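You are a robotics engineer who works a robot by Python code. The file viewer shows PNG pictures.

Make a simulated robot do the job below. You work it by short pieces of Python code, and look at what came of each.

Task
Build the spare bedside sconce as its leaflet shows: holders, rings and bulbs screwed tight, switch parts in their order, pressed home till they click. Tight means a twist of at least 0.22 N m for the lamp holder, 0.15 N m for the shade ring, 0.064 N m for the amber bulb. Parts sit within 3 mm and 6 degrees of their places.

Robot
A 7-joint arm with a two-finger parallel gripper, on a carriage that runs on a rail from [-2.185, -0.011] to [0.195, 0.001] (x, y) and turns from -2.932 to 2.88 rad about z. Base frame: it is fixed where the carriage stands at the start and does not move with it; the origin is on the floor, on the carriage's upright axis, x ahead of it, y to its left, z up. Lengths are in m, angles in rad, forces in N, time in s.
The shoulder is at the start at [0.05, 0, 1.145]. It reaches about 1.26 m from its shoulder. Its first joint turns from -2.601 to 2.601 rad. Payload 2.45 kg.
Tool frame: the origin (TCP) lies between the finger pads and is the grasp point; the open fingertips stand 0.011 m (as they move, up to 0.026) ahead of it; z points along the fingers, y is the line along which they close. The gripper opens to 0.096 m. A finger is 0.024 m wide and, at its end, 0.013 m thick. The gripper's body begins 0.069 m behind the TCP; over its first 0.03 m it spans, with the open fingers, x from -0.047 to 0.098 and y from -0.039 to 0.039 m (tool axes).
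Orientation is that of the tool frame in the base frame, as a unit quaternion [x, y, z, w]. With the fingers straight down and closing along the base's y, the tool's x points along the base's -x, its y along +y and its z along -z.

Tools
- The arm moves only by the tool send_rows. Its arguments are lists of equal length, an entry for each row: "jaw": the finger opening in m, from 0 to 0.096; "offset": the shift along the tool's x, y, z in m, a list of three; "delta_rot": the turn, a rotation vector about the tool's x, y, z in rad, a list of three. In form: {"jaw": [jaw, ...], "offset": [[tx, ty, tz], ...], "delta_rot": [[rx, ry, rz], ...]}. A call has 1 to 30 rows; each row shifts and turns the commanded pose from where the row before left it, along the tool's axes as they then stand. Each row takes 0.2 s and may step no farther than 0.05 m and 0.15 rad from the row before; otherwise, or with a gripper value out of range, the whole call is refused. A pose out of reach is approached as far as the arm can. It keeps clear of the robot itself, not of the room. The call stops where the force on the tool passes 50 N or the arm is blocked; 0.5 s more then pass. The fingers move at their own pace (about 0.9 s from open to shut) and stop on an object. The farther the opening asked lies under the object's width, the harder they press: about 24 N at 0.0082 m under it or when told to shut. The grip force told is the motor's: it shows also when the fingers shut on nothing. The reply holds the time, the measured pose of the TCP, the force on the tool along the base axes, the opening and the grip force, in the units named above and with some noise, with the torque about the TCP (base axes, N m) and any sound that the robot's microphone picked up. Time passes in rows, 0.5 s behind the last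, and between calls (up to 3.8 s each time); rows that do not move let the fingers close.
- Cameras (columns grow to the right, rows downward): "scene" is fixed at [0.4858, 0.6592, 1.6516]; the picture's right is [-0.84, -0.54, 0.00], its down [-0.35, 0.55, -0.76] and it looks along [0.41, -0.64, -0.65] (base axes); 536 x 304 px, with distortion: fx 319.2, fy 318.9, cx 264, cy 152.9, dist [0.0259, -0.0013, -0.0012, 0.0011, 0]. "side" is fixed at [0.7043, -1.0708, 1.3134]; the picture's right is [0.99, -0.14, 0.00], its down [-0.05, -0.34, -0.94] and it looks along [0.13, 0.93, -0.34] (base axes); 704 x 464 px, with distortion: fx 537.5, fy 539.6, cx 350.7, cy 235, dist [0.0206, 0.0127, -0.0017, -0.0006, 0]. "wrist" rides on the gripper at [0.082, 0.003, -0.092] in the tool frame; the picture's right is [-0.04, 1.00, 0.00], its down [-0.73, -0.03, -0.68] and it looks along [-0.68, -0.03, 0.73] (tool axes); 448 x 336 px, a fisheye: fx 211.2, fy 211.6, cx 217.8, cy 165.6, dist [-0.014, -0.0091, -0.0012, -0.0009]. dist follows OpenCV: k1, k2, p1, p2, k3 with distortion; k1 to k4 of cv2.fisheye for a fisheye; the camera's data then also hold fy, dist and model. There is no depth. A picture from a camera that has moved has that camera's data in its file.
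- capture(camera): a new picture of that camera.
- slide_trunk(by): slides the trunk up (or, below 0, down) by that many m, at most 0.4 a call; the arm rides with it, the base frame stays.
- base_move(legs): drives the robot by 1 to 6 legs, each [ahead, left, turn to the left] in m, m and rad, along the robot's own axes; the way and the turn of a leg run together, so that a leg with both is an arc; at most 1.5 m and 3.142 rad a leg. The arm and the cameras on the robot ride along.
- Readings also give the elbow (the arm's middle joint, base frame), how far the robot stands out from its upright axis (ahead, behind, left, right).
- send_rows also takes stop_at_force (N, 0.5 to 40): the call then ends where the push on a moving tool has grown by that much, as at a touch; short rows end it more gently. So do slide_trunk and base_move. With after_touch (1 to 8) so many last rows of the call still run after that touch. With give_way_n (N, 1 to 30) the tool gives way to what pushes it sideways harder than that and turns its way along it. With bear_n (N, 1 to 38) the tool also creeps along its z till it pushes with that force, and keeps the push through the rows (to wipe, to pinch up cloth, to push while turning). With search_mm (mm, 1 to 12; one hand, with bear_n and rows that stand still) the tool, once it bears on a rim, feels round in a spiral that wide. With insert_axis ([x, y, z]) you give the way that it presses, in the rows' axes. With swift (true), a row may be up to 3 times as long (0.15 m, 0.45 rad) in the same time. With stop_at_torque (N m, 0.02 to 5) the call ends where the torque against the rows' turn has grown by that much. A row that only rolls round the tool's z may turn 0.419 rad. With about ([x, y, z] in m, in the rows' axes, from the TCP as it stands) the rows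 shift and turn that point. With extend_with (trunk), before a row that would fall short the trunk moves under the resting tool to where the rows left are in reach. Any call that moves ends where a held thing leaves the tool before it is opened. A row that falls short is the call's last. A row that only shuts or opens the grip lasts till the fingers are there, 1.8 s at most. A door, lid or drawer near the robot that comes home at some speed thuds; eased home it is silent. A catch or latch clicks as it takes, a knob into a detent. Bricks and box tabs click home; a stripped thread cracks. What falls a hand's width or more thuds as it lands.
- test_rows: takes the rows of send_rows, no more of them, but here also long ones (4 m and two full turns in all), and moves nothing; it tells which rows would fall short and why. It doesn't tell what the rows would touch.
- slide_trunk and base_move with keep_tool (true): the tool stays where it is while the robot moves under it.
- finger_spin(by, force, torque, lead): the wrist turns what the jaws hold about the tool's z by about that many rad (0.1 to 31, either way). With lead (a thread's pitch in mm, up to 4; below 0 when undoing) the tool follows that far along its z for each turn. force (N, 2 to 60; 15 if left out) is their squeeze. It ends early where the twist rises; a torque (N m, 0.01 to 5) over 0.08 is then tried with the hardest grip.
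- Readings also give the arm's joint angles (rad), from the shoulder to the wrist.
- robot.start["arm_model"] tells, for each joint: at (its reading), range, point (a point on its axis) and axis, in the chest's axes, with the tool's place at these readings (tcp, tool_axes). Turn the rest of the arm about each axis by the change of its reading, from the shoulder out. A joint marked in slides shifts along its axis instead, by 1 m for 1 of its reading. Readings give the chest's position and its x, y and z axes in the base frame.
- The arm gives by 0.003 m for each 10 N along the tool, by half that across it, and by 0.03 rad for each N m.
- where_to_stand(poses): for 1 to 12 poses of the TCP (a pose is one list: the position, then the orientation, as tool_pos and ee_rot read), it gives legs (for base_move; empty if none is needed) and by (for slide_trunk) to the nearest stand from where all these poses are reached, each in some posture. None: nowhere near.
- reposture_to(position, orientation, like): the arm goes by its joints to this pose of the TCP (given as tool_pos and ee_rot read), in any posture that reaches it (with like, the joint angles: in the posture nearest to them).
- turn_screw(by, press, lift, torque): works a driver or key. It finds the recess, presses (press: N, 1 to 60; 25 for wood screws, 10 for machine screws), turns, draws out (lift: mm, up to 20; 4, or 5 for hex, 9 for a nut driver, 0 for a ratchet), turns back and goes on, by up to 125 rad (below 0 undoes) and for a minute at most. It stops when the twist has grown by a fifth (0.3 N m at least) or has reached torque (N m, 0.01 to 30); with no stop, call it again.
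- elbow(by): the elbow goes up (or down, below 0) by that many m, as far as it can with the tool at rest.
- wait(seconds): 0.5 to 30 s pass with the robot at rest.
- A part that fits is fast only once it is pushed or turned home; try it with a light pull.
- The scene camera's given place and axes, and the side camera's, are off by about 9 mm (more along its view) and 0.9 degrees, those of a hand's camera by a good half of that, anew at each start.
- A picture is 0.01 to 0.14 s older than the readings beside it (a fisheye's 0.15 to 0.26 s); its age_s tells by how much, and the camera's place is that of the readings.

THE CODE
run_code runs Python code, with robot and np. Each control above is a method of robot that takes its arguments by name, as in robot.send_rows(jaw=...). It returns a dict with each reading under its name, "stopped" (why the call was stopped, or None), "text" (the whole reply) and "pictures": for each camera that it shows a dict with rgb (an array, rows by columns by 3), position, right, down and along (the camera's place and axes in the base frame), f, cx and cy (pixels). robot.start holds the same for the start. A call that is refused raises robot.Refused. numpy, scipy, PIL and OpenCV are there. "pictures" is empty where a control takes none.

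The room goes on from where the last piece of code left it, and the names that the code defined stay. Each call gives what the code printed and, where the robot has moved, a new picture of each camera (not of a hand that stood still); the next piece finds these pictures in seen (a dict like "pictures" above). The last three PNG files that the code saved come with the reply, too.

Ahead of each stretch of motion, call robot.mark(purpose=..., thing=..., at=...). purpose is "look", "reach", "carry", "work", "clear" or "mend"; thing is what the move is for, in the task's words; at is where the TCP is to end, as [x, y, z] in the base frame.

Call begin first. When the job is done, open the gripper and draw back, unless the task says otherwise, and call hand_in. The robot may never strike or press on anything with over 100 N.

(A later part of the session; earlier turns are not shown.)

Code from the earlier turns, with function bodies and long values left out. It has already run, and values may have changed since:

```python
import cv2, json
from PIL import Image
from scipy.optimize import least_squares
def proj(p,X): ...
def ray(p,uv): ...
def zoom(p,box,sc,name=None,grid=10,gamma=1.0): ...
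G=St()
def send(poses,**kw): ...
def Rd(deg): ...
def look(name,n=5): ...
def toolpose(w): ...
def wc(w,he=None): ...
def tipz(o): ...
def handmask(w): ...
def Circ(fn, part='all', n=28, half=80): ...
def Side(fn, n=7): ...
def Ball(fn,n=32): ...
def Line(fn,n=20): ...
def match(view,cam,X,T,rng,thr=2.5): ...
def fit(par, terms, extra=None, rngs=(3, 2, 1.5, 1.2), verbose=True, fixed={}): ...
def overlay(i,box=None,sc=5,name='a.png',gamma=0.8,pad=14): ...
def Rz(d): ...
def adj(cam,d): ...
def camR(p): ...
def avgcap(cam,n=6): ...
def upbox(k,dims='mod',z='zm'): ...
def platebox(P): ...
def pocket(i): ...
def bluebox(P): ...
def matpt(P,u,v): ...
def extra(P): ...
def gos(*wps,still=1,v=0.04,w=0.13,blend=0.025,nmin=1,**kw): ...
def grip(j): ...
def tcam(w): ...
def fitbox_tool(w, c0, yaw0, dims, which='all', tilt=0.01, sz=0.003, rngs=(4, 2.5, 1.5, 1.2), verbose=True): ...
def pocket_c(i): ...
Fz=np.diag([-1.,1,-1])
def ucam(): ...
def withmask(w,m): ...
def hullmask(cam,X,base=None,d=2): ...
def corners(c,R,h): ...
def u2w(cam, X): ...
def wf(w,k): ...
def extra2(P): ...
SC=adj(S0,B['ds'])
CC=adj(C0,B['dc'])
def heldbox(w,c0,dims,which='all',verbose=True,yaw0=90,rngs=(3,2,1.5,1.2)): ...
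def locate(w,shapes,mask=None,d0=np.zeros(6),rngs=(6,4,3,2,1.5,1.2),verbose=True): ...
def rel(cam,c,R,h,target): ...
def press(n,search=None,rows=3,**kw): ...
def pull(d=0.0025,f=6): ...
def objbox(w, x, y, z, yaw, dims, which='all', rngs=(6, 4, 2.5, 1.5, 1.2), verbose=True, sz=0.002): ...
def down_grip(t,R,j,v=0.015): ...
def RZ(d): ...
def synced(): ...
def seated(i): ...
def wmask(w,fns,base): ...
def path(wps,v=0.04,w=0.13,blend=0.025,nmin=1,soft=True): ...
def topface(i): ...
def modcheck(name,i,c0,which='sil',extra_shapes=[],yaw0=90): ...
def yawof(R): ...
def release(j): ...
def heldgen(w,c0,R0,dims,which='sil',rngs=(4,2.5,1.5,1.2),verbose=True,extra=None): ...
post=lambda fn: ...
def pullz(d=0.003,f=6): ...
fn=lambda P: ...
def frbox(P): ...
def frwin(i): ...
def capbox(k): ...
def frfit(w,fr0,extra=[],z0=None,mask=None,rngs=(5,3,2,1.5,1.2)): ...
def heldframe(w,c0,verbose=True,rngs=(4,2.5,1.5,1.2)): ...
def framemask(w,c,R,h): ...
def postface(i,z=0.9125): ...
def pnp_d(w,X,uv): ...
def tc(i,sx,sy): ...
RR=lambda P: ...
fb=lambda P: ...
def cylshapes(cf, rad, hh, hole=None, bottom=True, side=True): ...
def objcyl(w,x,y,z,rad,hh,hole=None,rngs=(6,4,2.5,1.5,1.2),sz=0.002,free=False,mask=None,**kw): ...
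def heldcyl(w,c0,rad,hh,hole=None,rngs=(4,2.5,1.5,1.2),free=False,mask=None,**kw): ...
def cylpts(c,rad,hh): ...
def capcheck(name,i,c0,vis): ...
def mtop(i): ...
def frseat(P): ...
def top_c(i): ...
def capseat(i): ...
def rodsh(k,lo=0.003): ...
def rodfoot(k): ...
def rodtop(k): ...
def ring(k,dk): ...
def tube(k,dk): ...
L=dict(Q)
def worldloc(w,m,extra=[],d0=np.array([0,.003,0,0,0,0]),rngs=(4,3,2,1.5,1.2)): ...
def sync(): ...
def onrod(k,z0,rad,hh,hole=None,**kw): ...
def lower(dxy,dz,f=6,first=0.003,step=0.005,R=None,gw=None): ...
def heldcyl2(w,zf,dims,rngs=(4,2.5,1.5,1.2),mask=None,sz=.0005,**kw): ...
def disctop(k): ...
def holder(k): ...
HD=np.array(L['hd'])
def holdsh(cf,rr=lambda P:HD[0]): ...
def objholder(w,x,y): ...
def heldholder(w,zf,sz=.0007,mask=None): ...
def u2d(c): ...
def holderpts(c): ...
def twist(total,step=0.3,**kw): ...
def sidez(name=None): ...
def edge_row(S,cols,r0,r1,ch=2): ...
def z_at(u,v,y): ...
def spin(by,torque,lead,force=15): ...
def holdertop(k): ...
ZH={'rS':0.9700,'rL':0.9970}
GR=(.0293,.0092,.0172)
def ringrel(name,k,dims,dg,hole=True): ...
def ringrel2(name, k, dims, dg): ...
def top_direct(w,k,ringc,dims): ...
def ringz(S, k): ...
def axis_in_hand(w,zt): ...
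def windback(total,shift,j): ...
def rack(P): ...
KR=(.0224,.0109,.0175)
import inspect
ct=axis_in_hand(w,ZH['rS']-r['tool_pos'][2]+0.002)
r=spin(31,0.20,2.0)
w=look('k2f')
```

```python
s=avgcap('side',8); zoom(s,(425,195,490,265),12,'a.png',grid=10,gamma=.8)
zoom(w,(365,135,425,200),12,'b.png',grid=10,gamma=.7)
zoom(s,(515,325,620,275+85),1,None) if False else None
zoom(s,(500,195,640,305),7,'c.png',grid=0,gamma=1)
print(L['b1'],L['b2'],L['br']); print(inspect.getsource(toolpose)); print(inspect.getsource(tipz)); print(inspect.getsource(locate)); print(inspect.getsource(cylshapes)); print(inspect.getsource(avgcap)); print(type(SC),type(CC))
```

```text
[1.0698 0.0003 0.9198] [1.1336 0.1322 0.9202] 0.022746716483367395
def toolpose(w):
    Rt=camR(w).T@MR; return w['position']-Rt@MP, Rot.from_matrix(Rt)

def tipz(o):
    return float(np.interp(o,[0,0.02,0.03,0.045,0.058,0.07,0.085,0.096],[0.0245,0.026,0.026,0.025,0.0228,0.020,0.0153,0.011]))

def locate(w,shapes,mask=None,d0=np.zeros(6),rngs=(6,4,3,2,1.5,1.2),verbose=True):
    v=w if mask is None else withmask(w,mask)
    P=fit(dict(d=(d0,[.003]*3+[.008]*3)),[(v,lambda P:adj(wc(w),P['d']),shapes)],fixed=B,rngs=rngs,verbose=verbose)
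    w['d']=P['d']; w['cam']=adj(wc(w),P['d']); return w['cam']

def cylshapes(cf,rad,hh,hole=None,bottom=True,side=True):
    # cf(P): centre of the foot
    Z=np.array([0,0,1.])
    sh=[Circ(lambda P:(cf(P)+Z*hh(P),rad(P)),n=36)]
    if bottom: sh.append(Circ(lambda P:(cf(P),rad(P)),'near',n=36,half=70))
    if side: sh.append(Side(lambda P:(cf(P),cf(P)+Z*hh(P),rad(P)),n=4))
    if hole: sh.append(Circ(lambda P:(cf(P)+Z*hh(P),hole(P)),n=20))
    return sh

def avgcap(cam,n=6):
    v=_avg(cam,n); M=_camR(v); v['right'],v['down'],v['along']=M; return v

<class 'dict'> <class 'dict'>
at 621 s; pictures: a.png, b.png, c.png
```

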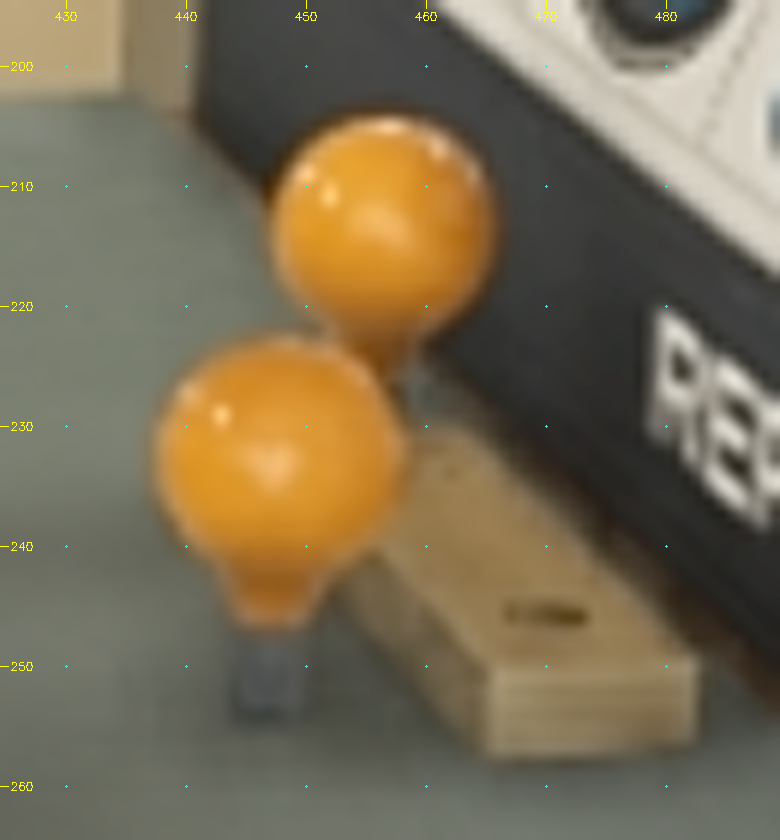

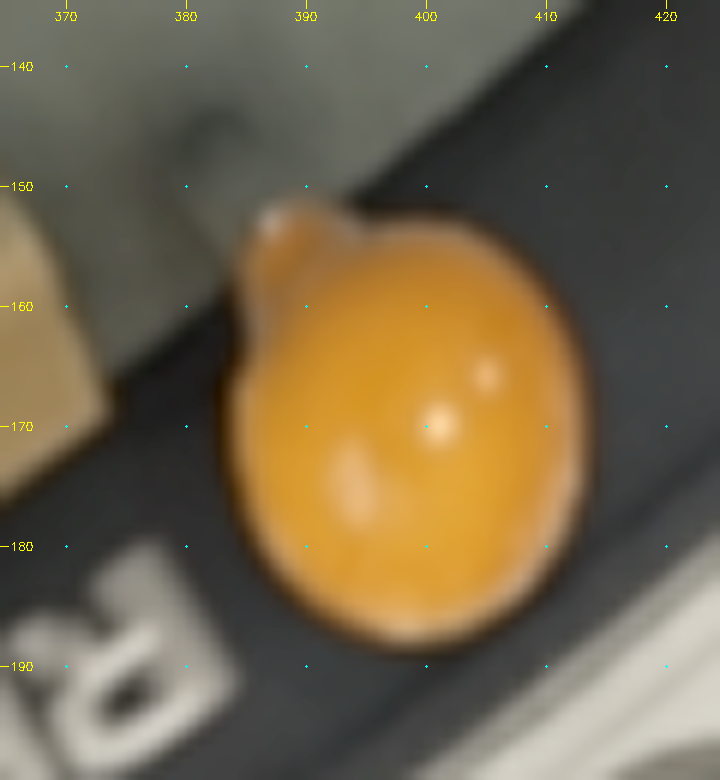

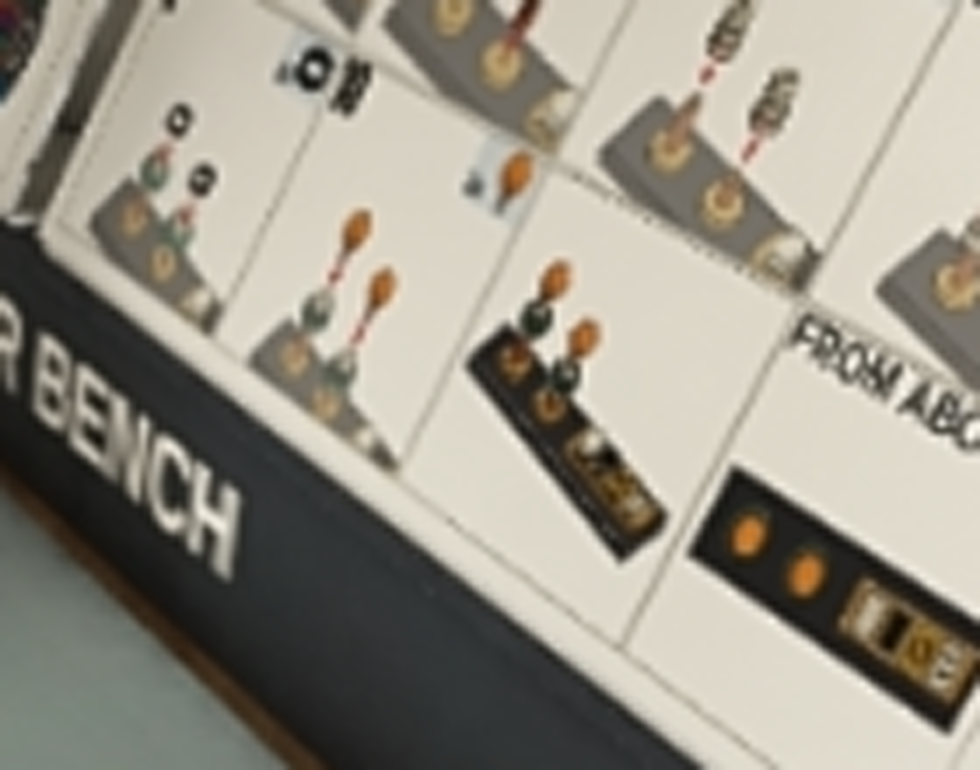

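```python
b=np.array(L['b1'])+[0.0005,-0.0035,0]
robot.mark(purpose='reach',thing='first amber bulb',at=list(map(float,b)))
R0=G.R
r=gos((G.p+[0,0,0.040],Rd(-35),0.068),([0.99,0.005,1.022],Rd(30),0.066),(b+[0,0,0.075],Rd(88),0.064),(b+[0,0,0.032],Rd(90),0.062),still=2,w=0.14)
w=look('b1a')
def ballfit(w,c0,rad=0.0226,sr=0.0004,sz=0.002,mask=None,rngs=(8,5,3,2,1.5,1.2)):
    cam=wc(w); v=w if mask is None else withmask(w,mask)
    P=fit(dict(c=(c0,[.004,.004,sz]),r=(rad,sr)),[(v,lambda P:cam,[Ball(lambda P:(P['c'],P['r']),n=64)])],rngs=rngs,verbose=False)
    p,R=toolpose(w); print('globe - tcp',np.round((P['c']-p)*1e3,2),'r',round(P['r']*1e3,2),'c',P['c']); return P['c']-p
d=ballfit(w,b,sr=1e-5); overlay(0,None,6,'a.png',gamma=.8)
d=ballfit(w,b,sr=0.001,sz=0.0005)
```

```text
t 626.7 pos [ 1.0692 -0.0033  0.9526] yaw 90.3 z [-0.0071 -0.0014 -1.    ] F [0.1, 0.4, 0.6] T [-0.02, -0.02, -0.01] open 0.0619 grip 0.1 stop: None
   > mean force: [-0.12, -0.19, -0.15]
   > joints allow a turn about the tool's z of: [4.538, -1.396]
globe - tcp [ -0.52  -0.98 -34.41] r 22.6 c [ 1.0688 -0.0037  0.9181]
globe - tcp [ -0.56  -2.05 -32.72] r 22.27 c [ 1.0688 -0.0048  0.9198]
at 627 s; pictures: scene, wrist, side, a.png
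```

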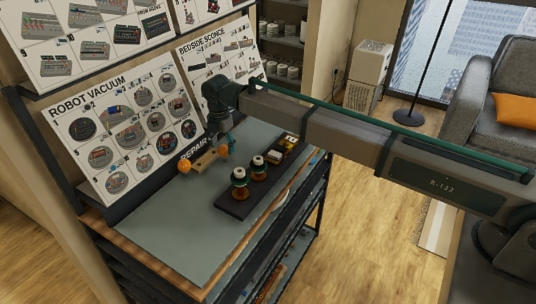

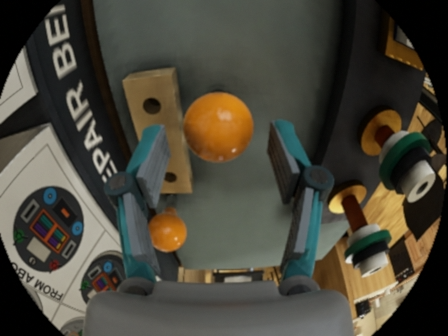

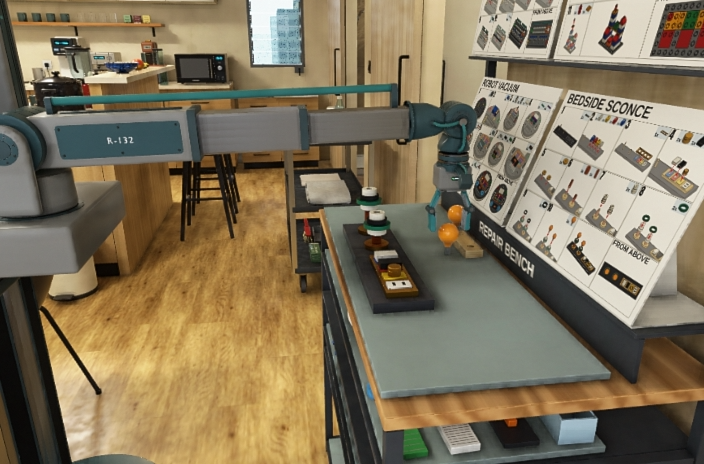

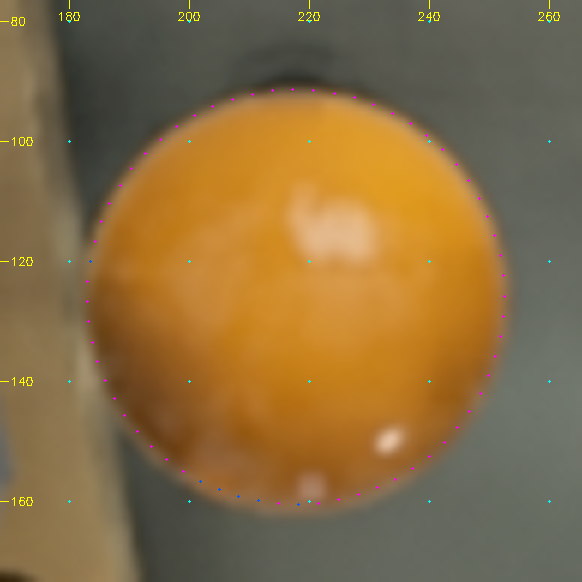

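```python
from scipy.ndimage import map_coordinates
def globe_dir(w,c0,skip=None,name='a.png',cam=None):
    cam=wc(w) if cam is None else cam
    im=w['rgb'].astype(float); ch=im[...,0]-im[...,2]
    uv=proj(cam,np.atleast_2d(c0))[0]; D=np.linalg.norm(np.array(c0)-cam['position']); rp=cam['f']*np.arcsin(0.0225/D)
    pts=[]
    for a in np.radians(np.arange(0,360,4)):
        if skip and skip(np.degrees(a)): continue
        rr=np.arange(rp-7,rp+7,0.1); u=uv[0]+rr*np.cos(a); v=uv[1]+rr*np.sin(a)
        g=map_coordinates(ch,[v,u],order=3); dg_=np.convolve(np.gradient(g),np.hanning(15),'same'); dg_[:10]=0; dg_[-10:]=0
        i=np.argmin(dg_); pts.append((u[i],v[i]))
    pts=np.array(pts); Rr=np.array([ray(cam,p_) for p_ in pts]); Rr=Rr.reshape(len(pts),-1)[:,-3:]; Rr/=np.linalg.norm(Rr,axis=1)[:,None]
    def res(x):
        n=x[:3]/np.linalg.norm(x[:3]); return np.r_[(np.arccos(Rr@n)-x[3])*cam['f'],np.linalg.norm(x[:3])-1]
    n0=(np.array(c0)-cam['position'])/D; s_=least_squares(res,np.r_[n0,np.arcsin(0.0225/D)],loss='cauchy',f_scale=0.3)
    n=s_.x[:3]/np.linalg.norm(s_.x[:3]); al=s_.x[3]; e=res(s_.x)[:-1]
    box=(int(uv[0]-rp-14),int(uv[1]-rp-22),int(uv[0]+rp+14),int(uv[1]+rp+14)); c=zoom(w,box,6,grid=20,gamma=.8)
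    for (u,v),ee in zip(pts,e): cv2.circle(c,(int((u-box[0]+.5)*6),int((v-box[1]+.5)*6)),1,(255,0,255) if abs(ee)<.6 else (0,90,255),-1)
    if name: Image.fromarray(c).save(name)
    print('half angle px',al*cam['f'],'med',np.median(np.abs(e))); return cam['position'],n,al
o,n,al=globe_dir(w,toolpose(w)[0]+d)
p,R=toolpose(w)
for rad in (0.0222,0.0225,0.0228): print(rad,(o+n*rad/np.sin(al)-p)*1e3,o+n*rad/np.sin(al))
```

```text
half angle px 34.70996323289693 med 0.15790883759994231
0.0222 [ -0.508   -2.1493 -31.5705] [ 1.0689 -0.0049  0.9209]
0.0225 [ -0.4838  -1.1664 -33.1182] [ 1.0689 -0.0039  0.9194]
0.0228 [ -0.4596  -0.1834 -34.6659] [ 1.0689 -0.0029  0.9178]
at 627 s; pictures: a.png
```

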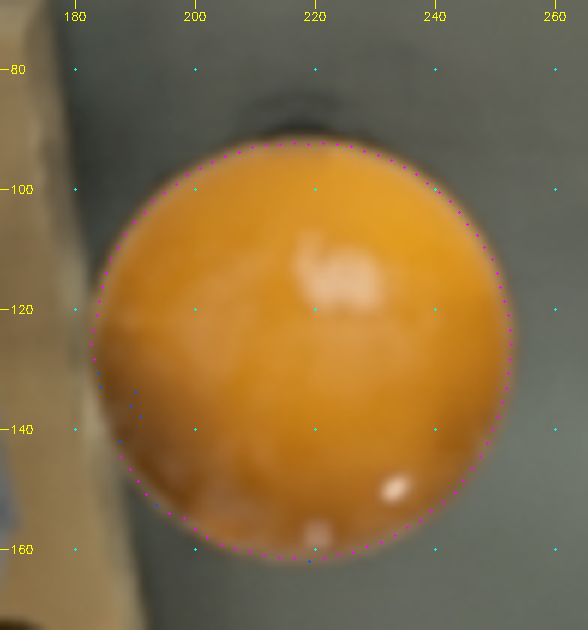

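```python
d=o+n*0.0225/np.sin(al)-p
t=G.p+d+[-0.0003,0,0.006]
robot.mark(purpose='reach',thing='first amber bulb',at=list(map(float,t)))
r=gos((t,G.R,0.057),v=0.015,still=1)
w=look('b1b'); p,R=toolpose(w)
o,n,al=globe_dir(w,p+[0,0,-0.006])
for rad in (0.0222,0.0225,0.0228): print(rad,(o+n*rad/np.sin(al)-p)*1e3,o+n*rad/np.sin(al))
```

```text
t 628.0 pos [ 1.0678 -0.0038  0.9256] yaw 90.3 z [-0.0071 -0.0014 -1.    ] F [-0.2, 1.5, -0.4] T [0.01, -0.04, 0.02] open 0.0575 grip 0.0 stop: None
   > joints allow a turn about the tool's z of: [4.538, -1.396]
half angle px 40.6762860713034 med 0.22273567471071415
0.0222 [ 0.1739 -1.5354 -6.8468] [ 1.0678 -0.0054  0.9183]
0.0225 [ 0.2072 -0.5438 -8.0601] [ 1.0679 -0.0044  0.9171]
0.0228 [ 0.2405  0.4479 -9.2734] [ 1.0679 -0.0034  0.9159]
at 628 s; pictures: scene, wrist, side, a.png
```

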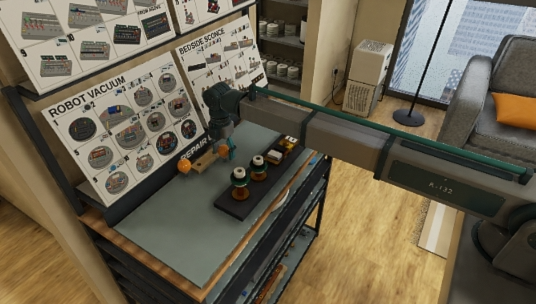

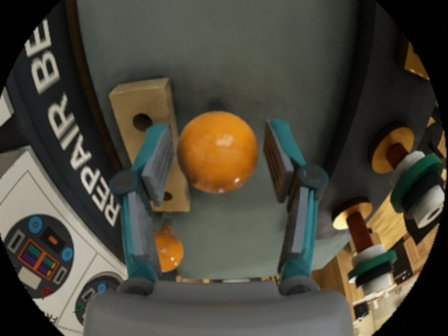

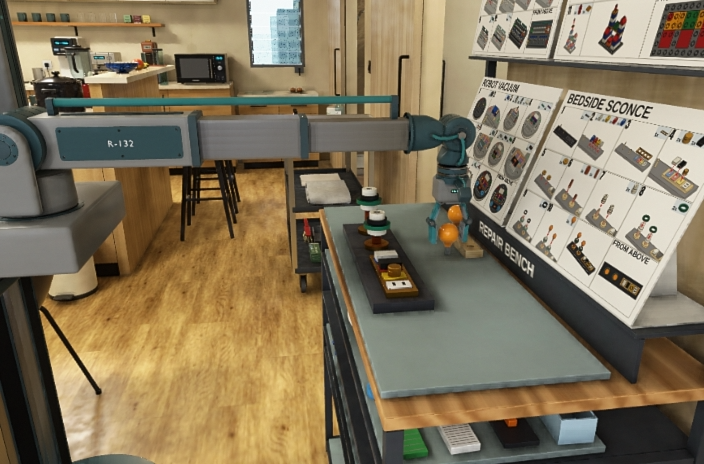

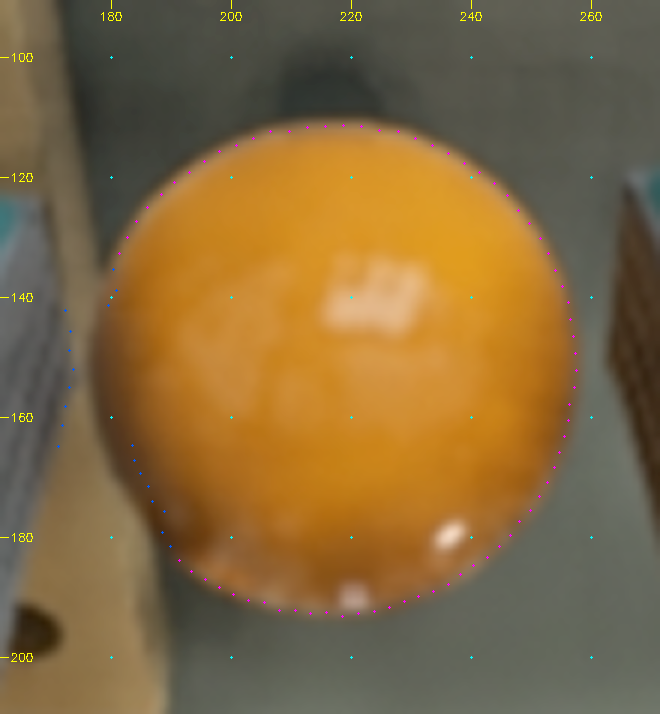

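```python
JB=0.0405
r=send([(G.p+[0,-0.0005,0],G.R,0.057),(G.p+[0,-0.0005,0],G.R,JB)])
print(r['opening'],r['gripper_force'])
wg=look('b1c'); zoom(wg,(160,80,280,205),6,'a.png',grid=20,gamma=.6)
p,R=toolpose(wg); o,n,al=globe_dir(wg,p+[0,0,-0.007],name='b.png',skip=lambda a:(a<25 or a>335 or 150<a<205))
for rad in (0.0222,0.0225): print(rad,(o+n*rad/np.sin(al)-p)*1e3)
```

```text
t 628.8 pos [ 1.0684 -0.0038  0.9243] yaw 90.3 z [-0.0057 -0.     -1.    ] F [0.5, -0.1, 0.1] T [-0.01, -0.04, 0.0] open 0.0432 grip 6.4 stop: None
   > joints allow a turn about the tool's z of: [4.538, -1.396]
0.0432 6.4
half angle px 41.22700041954366 med 0.18577025024857077
0.0222 [ 0.0845 -0.1963 -3.7209]
0.0225 [ 0.1173  0.8113 -4.8938]
at 629 s; pictures: scene, wrist, side, a.png, b.png
```

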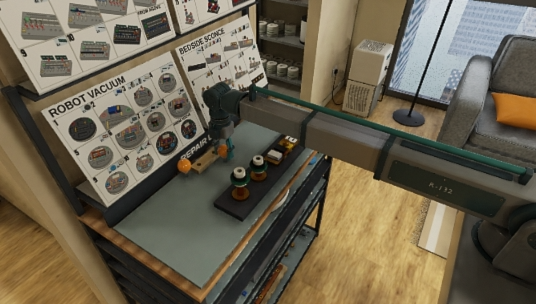

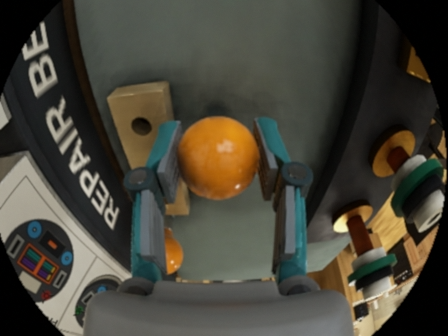

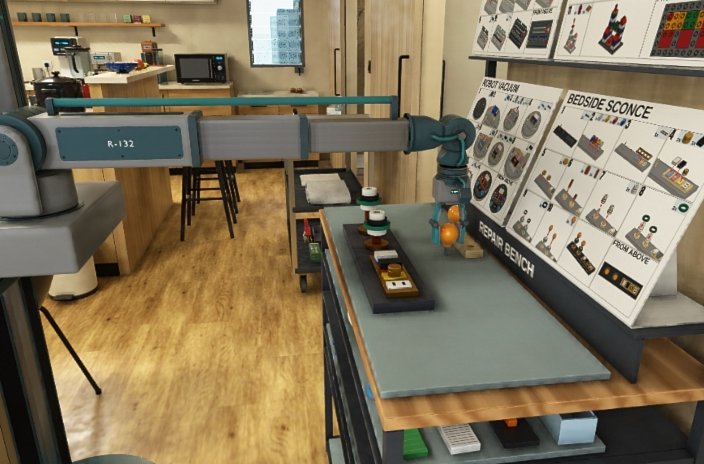

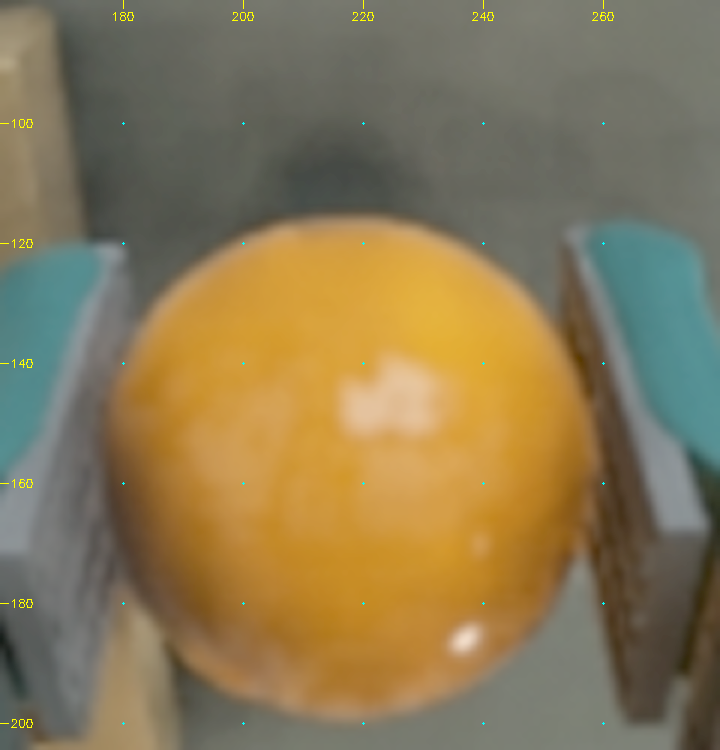

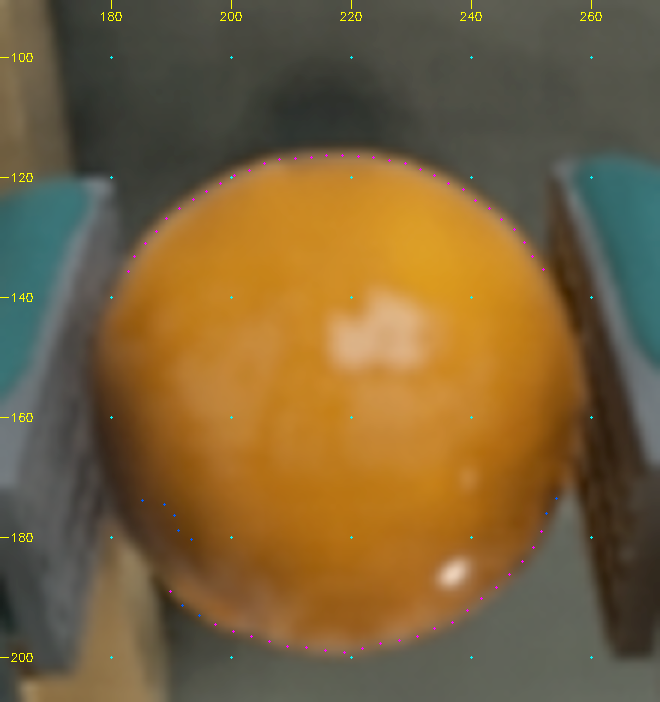

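```python
JB=0.0374; k='rS'
t=np.array([0.9116,0.0128,ZH[k]+0.0547+0.006])
robot.mark(purpose='carry',thing='first amber bulb',at=list(map(float,t)))
ps=[(G.p,G.R,JB)]+path([(G.p+[-0.002,0,0.06],G.R,JB),([1.0,0.006,1.05],Rd(90),JB),(t+[0,0,0.018],Rd(90),JB),(t,Rd(90),JB)])
r=send(ps+[ps[-1]]*2)
w=look('b1d',8); zoom(w,(160,60,280,205),6,'a.png',grid=20,gamma=.7)
p,R=toolpose(w); o,n,al=globe_dir(w,p+[0,0,-0.005],name=None,skip=lambda a:(a<25 or a>335 or 150<a<205))
for rad in (0.0222,0.0225): print(rad,(o+n*rad/np.sin(al)-p)*1e3)
s=avgcap('side',10); zoom(s,(355,160,400,235),10,'b.png',grid=10,gamma=.8)
s2=avgcap('scene',10); zoom(s2,(235,125,285,185),12,'c.png',grid=10,gamma=.8)
```

```text
t 632.0 pos [0.9108 0.0131 1.0314] yaw 90.3 z [-0.0057 -0.     -1.    ] F [-0.5, 0.2, 0.4] T [0.0, -0.04, 0.0] open 0.0432 grip 13.4 stop: None
   > mean force: [-0.16, 0.21, -0.41]
   > joints allow a turn about the tool's z of: [4.538, -1.396]
half angle px 41.29500754730716 med 0.18437123405739386
0.0222 [-0.1545 -0.341  -3.6043]
0.0225 [-0.126   0.6642 -4.7761]
at 632 s; pictures: scene, wrist, side, a.png, b.png, c.png
```

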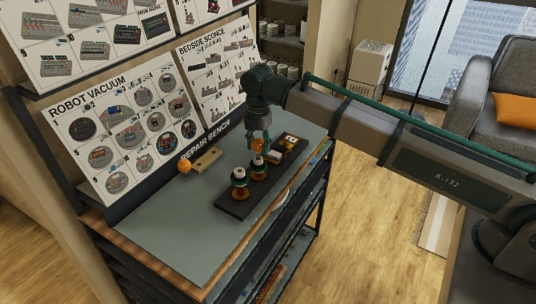

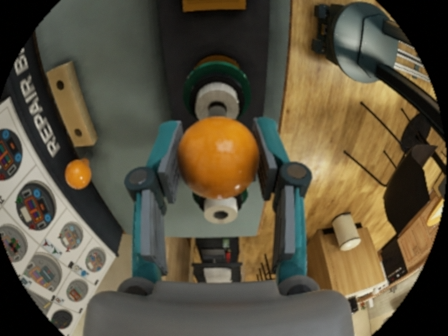

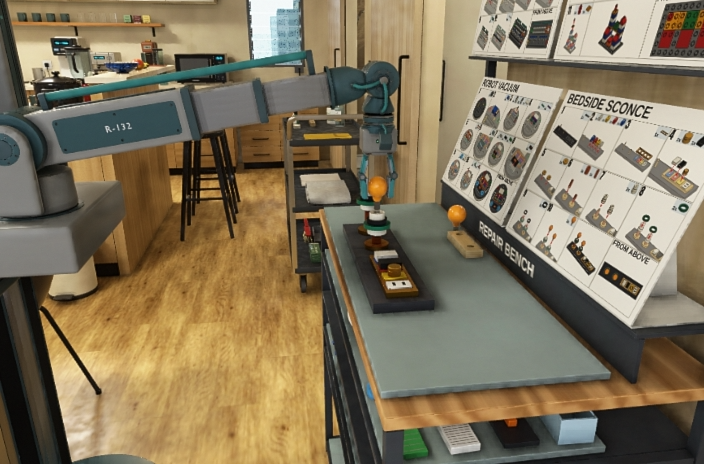

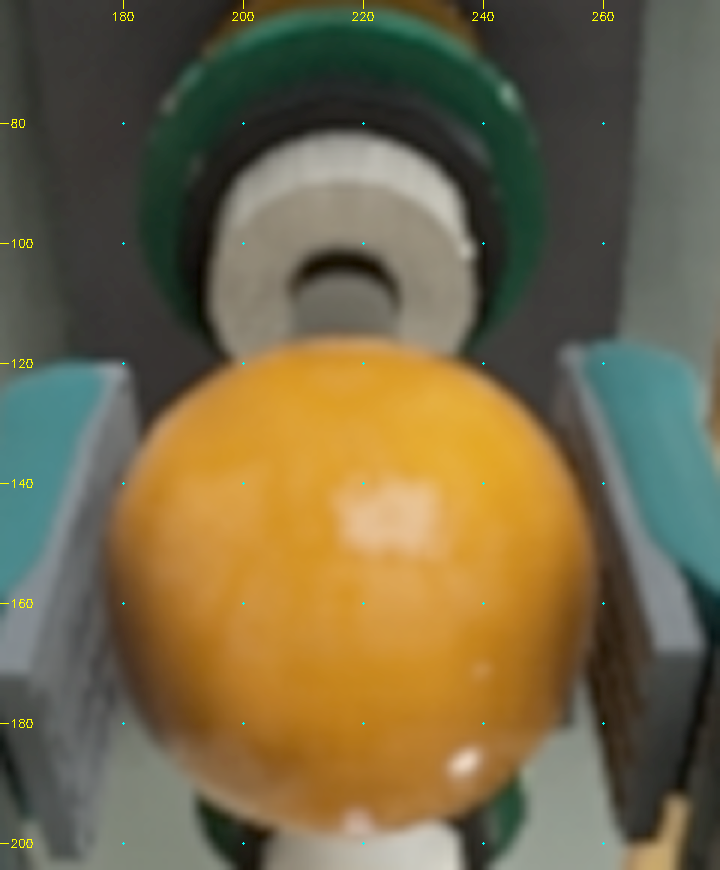

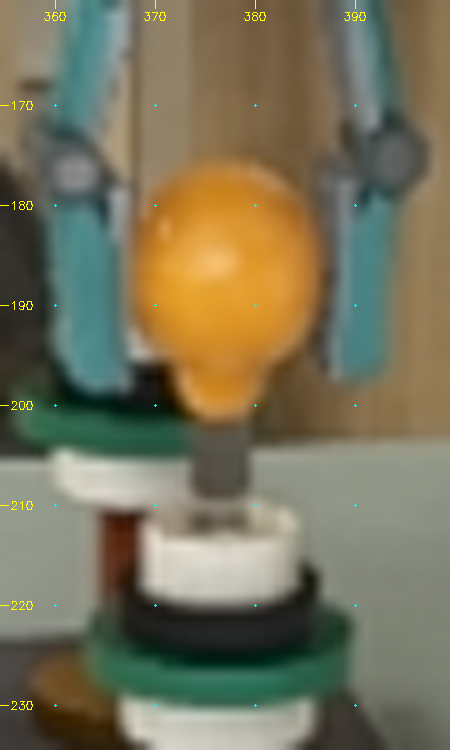

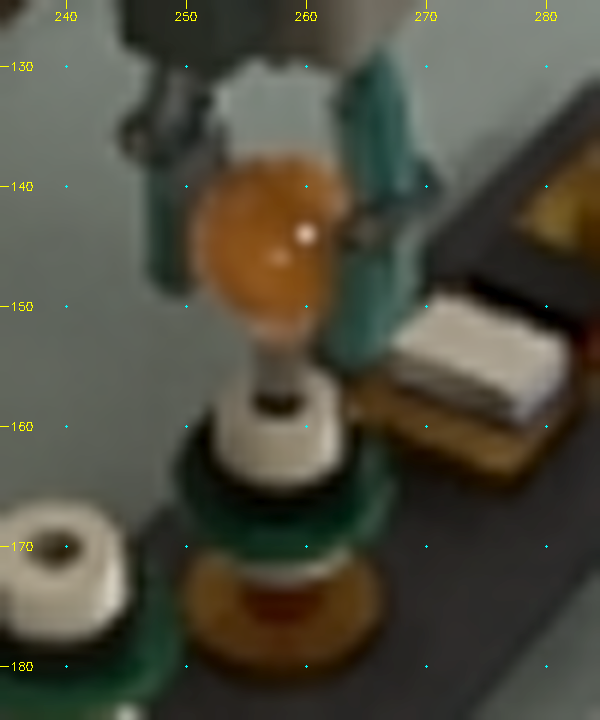

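```python
def capsock(w,k,zf,rc=0.0066):
    cam=wc(w); p,R=toolpose(w)
    gm=np.zeros((336,448),np.uint8); im=w['rgb'].astype(int); gm[((im[...,0]-im[...,2])>70)]=1; gm[:112]=0; gm=cv2.dilate(gm,np.ones((3,3),np.uint8))
    m=np.maximum(handmask(w),gm)
    capm=np.zeros_like(m); cv2.fillConvexPoly(capm,cv2.convexHull(np.round(proj(cam,cylpts(p+[0,0,zf],rc,0.02))).astype(np.int32)),1); capm=cv2.dilate(capm,np.ones((3,3),np.uint8))
    zr=ZH[k]-HD[1]+0.016+GR[1]
    sh=[Circ(lambda P:(P['c'],HD[0]),n=60),Circ(lambda P:(P['c'],HD[2]),'near',n=24,half=55),Circ(lambda P:(P['c']+[0,0,zr-ZH[k]],GR[0]),'near',n=60,half=85)]
    P=fit(dict(c=([p[0],p[1],ZH[k]],[.003,.003,.002])),[(withmask(w,np.maximum(m,capm)),lambda P:cam,sh)],rngs=(3,2,1.5,1.2),verbose=False)
    h=P['c']; a=overlay(0,(180,55,255,125),9,None,gamma=.8)
    P=fit(dict(c=(p+[0,0,zf],[.002,.002,.0002]),r=(rc,.0004)),[(withmask(w,m),lambda P:cam,[Circ(lambda P:(P['c'],P['r']),'near',n=40,half=80),Side(lambda P:(P['c'],P['c']+[0,0,.006],P['r']),n=4)])],rngs=(2,1.5,1.2),verbose=False)
    b=overlay(0,(195,92,238,125),16,None,gamma=.7)
    Image.fromarray(a).save('a.png'); Image.fromarray(b).save('b.png')
    print('holder top - tcp',np.round((h-p)*1e3,2),'cap foot - tcp',np.round((P['c']-p)*1e3,2),'r',round(P['r']*1e3,2),'foot - socket',np.round((P['c']-h)*1e3,2)); return h-p,P['c']-p
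h,c=capsock(w,'rS',-0.0547)
```

```text
holder top - tcp [  0.36   0.29 -59.87] cap foot - tcp [  0.07   0.21 -54.7 ] r 6.59 foot - socket [-0.29 -0.08  5.18]
at 632 s; pictures: a.png, b.png
```

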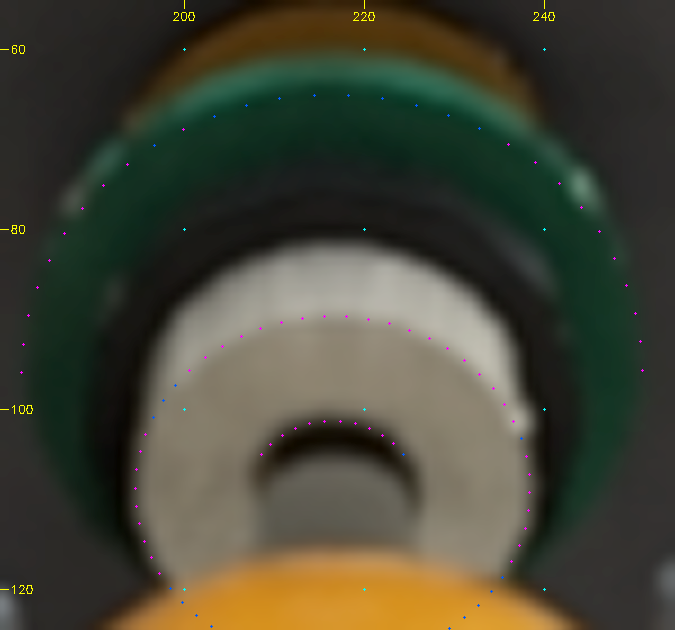

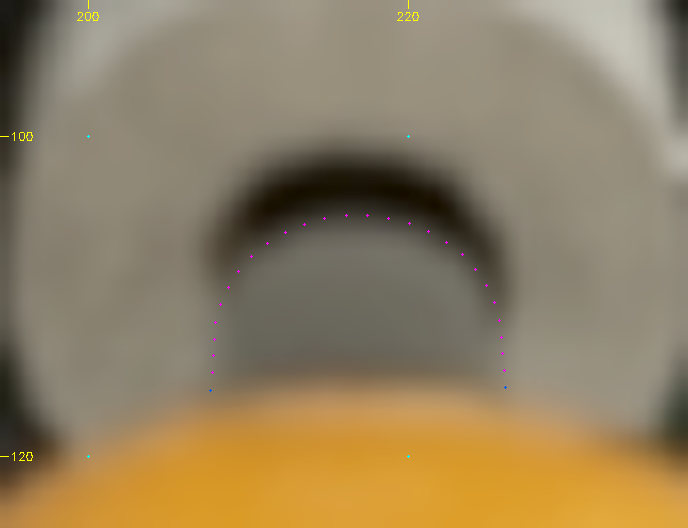

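```python
robot.mark(purpose='carry',thing='first amber bulb',at=list(map(float,G.p+[0,0,-0.016])))
r=lower([0.0002,0.0001],0.024,f=2.5,first=0.002,step=0.0025)
w=look('b1e',8); zoom(w,(160,60,280,205),6,'a.png',grid=20,gamma=.7)
s=avgcap('side',10); zoom(s,(355,160,400,235),10,'b.png',grid=10,gamma=.8)
p,R=toolpose(w); o,n,al=globe_dir(w,p+[0,0,-0.005],name=None,skip=lambda a:(a<25 or a>335 or 150<a<205))
print((o+n*0.0224/np.sin(al)-p)*1e3)
```

```text
t 634.2 pos [0.9111 0.015  1.0167] yaw 90.3 z [-0.0071  0.0014 -1.    ] F [0.2, 0.4, 0.8] T [0.01, -0.01, 0.03] open 0.0432 grip 13.0 stop: stopped in row 8: the force on the tool changed by as much as was asked; the commanded pose now lies on the row's line, as far along as the tool got
   > joints allow a turn about the tool's z of: [4.538, -1.396]
   > stopped in row 8: the force on the tool changed by as much as was asked; the commanded pose now lies on the row's line, as far along as the tool got
sank 0.014700000000000157
half angle px 41.45472991914195 med 0.11433193312390574
[-0.103   0.1727 -3.9453]
at 634 s; pictures: scene, wrist, side, a.png, b.png
```

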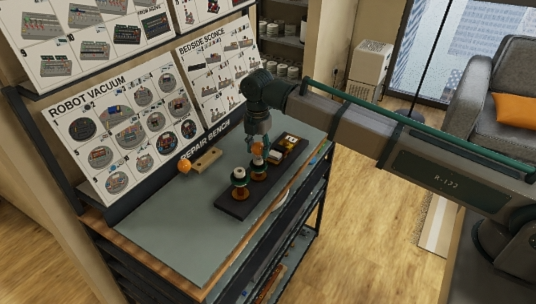

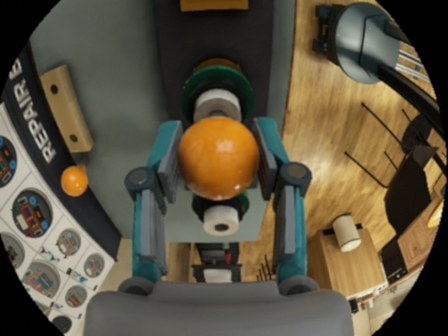

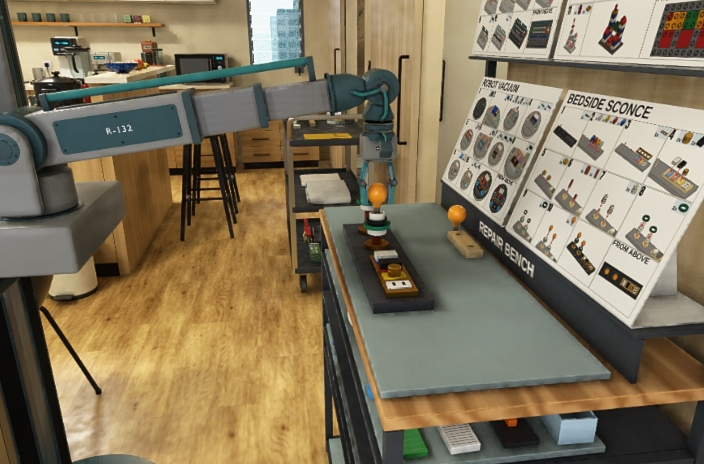

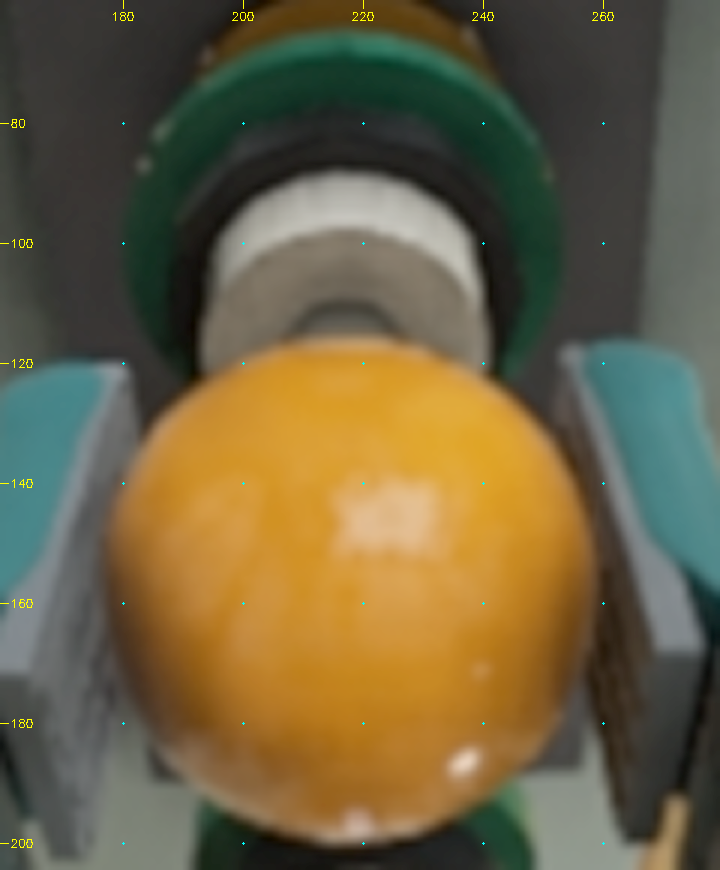

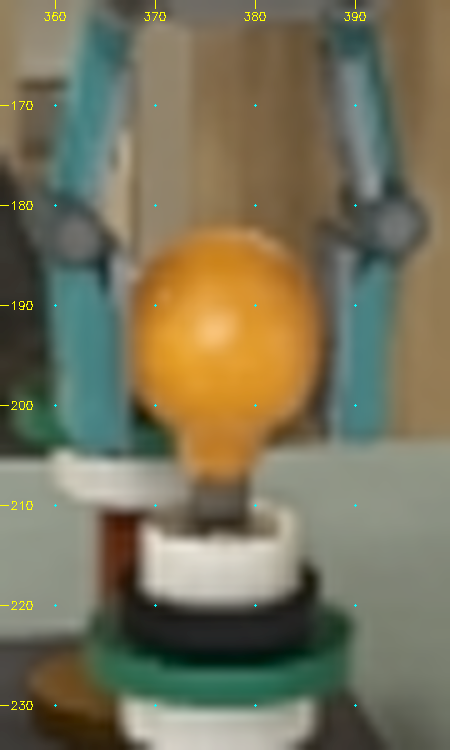

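```python
def holder_in_hand(w,k,zt,name='a.png'):
    U=ucam(); gm=np.zeros((336,448),np.uint8); im=w['rgb'].astype(int)
    cv2.circle(gm,(218,157),45,1,-1); m=np.maximum(handmask(w),gm)
    zr=ZH[k]-HD[1]+0.016+GR[1]-ZH[k]
    sh=[Circ(lambda P:(P['c'],HD[0]),n=72),Circ(lambda P:(P['c'],HD[2]),'near',n=24,half=45)]
    P=fit(dict(c=([0,0,zt],[.002,.002,.001])),[(withmask(w,m),lambda P:U,sh)],rngs=(3,2,1.5,1.2),verbose=False)
    overlay(0,(175,65,260,135),9,name,gamma=.7); print('holder top in hand',np.round(P['c']*1e3,2)); return P['c']
c0=holder_in_hand(w,'rS',-0.0455,'b.png')
robot.mark(purpose='work',thing='first amber bulb',at=list(map(float,G.p+[0,0,-0.008])))
r=twist(4.2,bear_n=2.5,stop_at_torque=0.06)
w=look('b1f',8); c1=holder_in_hand(w,'rS',ZH['rS']-r['tool_pos'][2]+0.0012)
s=avgcap('side',10); zoom(s,(355,160,400,235),10,'c.png',grid=10,gamma=.8)
```

```text
holder top in hand [  0.19  -0.37 -45.33]
t 637.9 pos [0.912  0.0127 1.0156] yaw -150.2 z [-0.0009 -0.0044 -1.    ] F [1.0, -0.7, 2.4] T [0.01, 0.01, 0.01] open 0.0432 grip 13.6 stop: None
   > joints allow a turn about the tool's z of: [0.349, -5.585]
sank 0.0010999999999998789 q7 2.642
holder top in hand [ -0.44  -0.13 -43.72]
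at 638 s; pictures: scene, wrist, side, b.png, a.png, c.png
```

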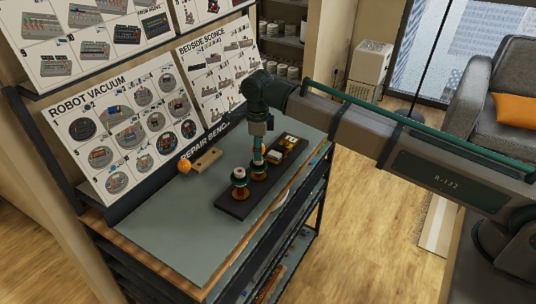

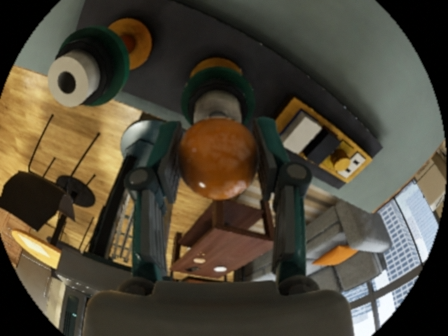

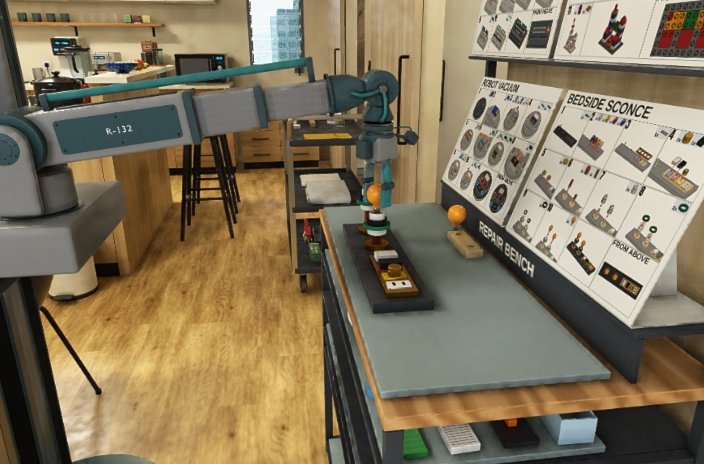

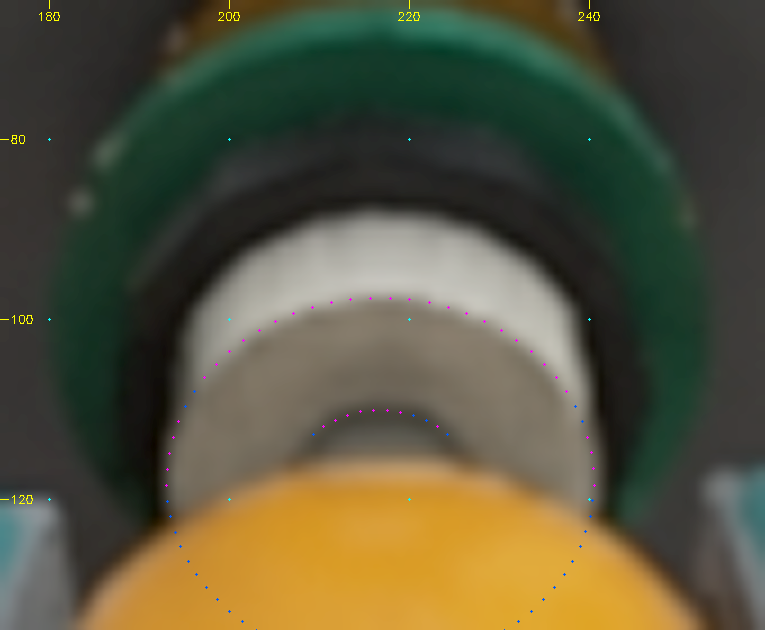

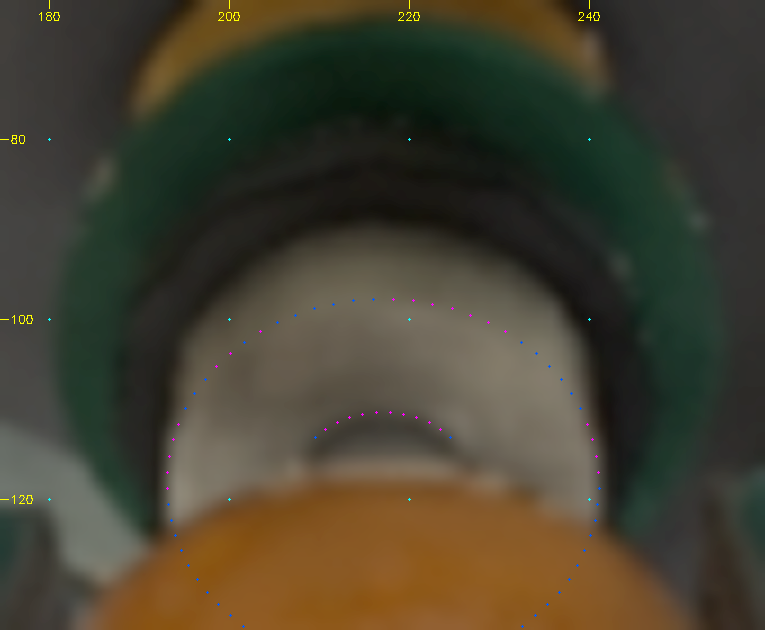

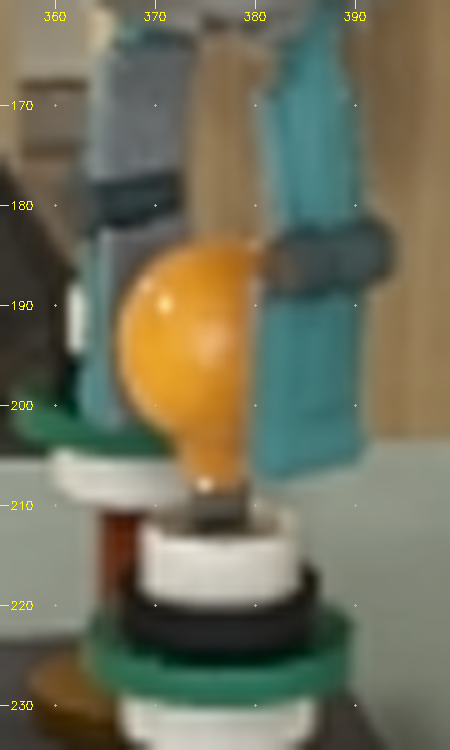

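```python
robot.mark(purpose='work',thing='first amber bulb',at=list(map(float,G.p+[0,0,-0.006])))
r=windback(3.2,np.array([0.0,0.0002,0.0003]),0.053)
r=spin(31,0.079,2.8,force=15)
print(r['text'])
w=look('b1g',8); zoom(w,(160,60,280,205),6,'a.png',grid=20,gamma=.7)
s=avgcap('side',10); zoom(s,(355,160,400,235),10,'b.png',grid=10,gamma=.8)
```

```text
t 640.8 pos [0.9117 0.0126 1.0156] yaw 33.0 z [ 0.0006 -0.0019 -1.    ] F [0.1, -0.7, -0.5] T [0.06, -0.01, 0.0] open 0.0531 grip 0.0 stop: None
   > joints allow a turn about the tool's z of: [3.491, -2.443]
t 697.4 pos [0.9116 0.0139 1.0109] yaw -21.4 z [-0.0066 -0.0028 -1.    ] F [-0.7, 0.2, 0.0] T [-0.04, -0.02, -0.03] open 0.0644 grip 0.0 stop: the twist at the wrist rose to the torque asked for
   > mean force: [0.19, 0.21, -0.01]
   > fingers rolled: 14.259
   > strokes: 7
   > stopped: the twist at the wrist rose to the torque asked for
sank 0.0047000000000001485 q7 0.393
time: 697.4
tool_pos: [0.9116, 0.0139, 1.0109]
ee_rot: [0.186, 0.983, -0.002, -0.003]
force: [-0.7, 0.2, 0.0]
mean force: [0.19, 0.21, -0.01]
ft_torque: [-0.04, -0.02, -0.03]
opening: 0.0644
gripper_force: 0.0
joint angles: [-0.023, 1.691, 0.108, 0.108, -0.003, -1.698, 0.393]
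elbow: [0.8156, 0.013, 1.2154]
trunk travel left (down, up): [-0.65, 0.06]
robot x, y, heading: [0.1895, -0.0008, 0.003]
stands out: [0.772, 2.586, 0.299, 0.219]
chest position: [0.1903, -0.0005, 1.1455]
chest axes: [[1.0, -0.0023, 0.0], [0.0023, 1.0, 0.0], [0.0, 0.0, 1.0]]
fingers rolled: 14.259
strokes: 7
stopped: the twist at the wrist rose to the torque asked for
at 697 s; pictures: scene, wrist, side, a.png, b.png
```

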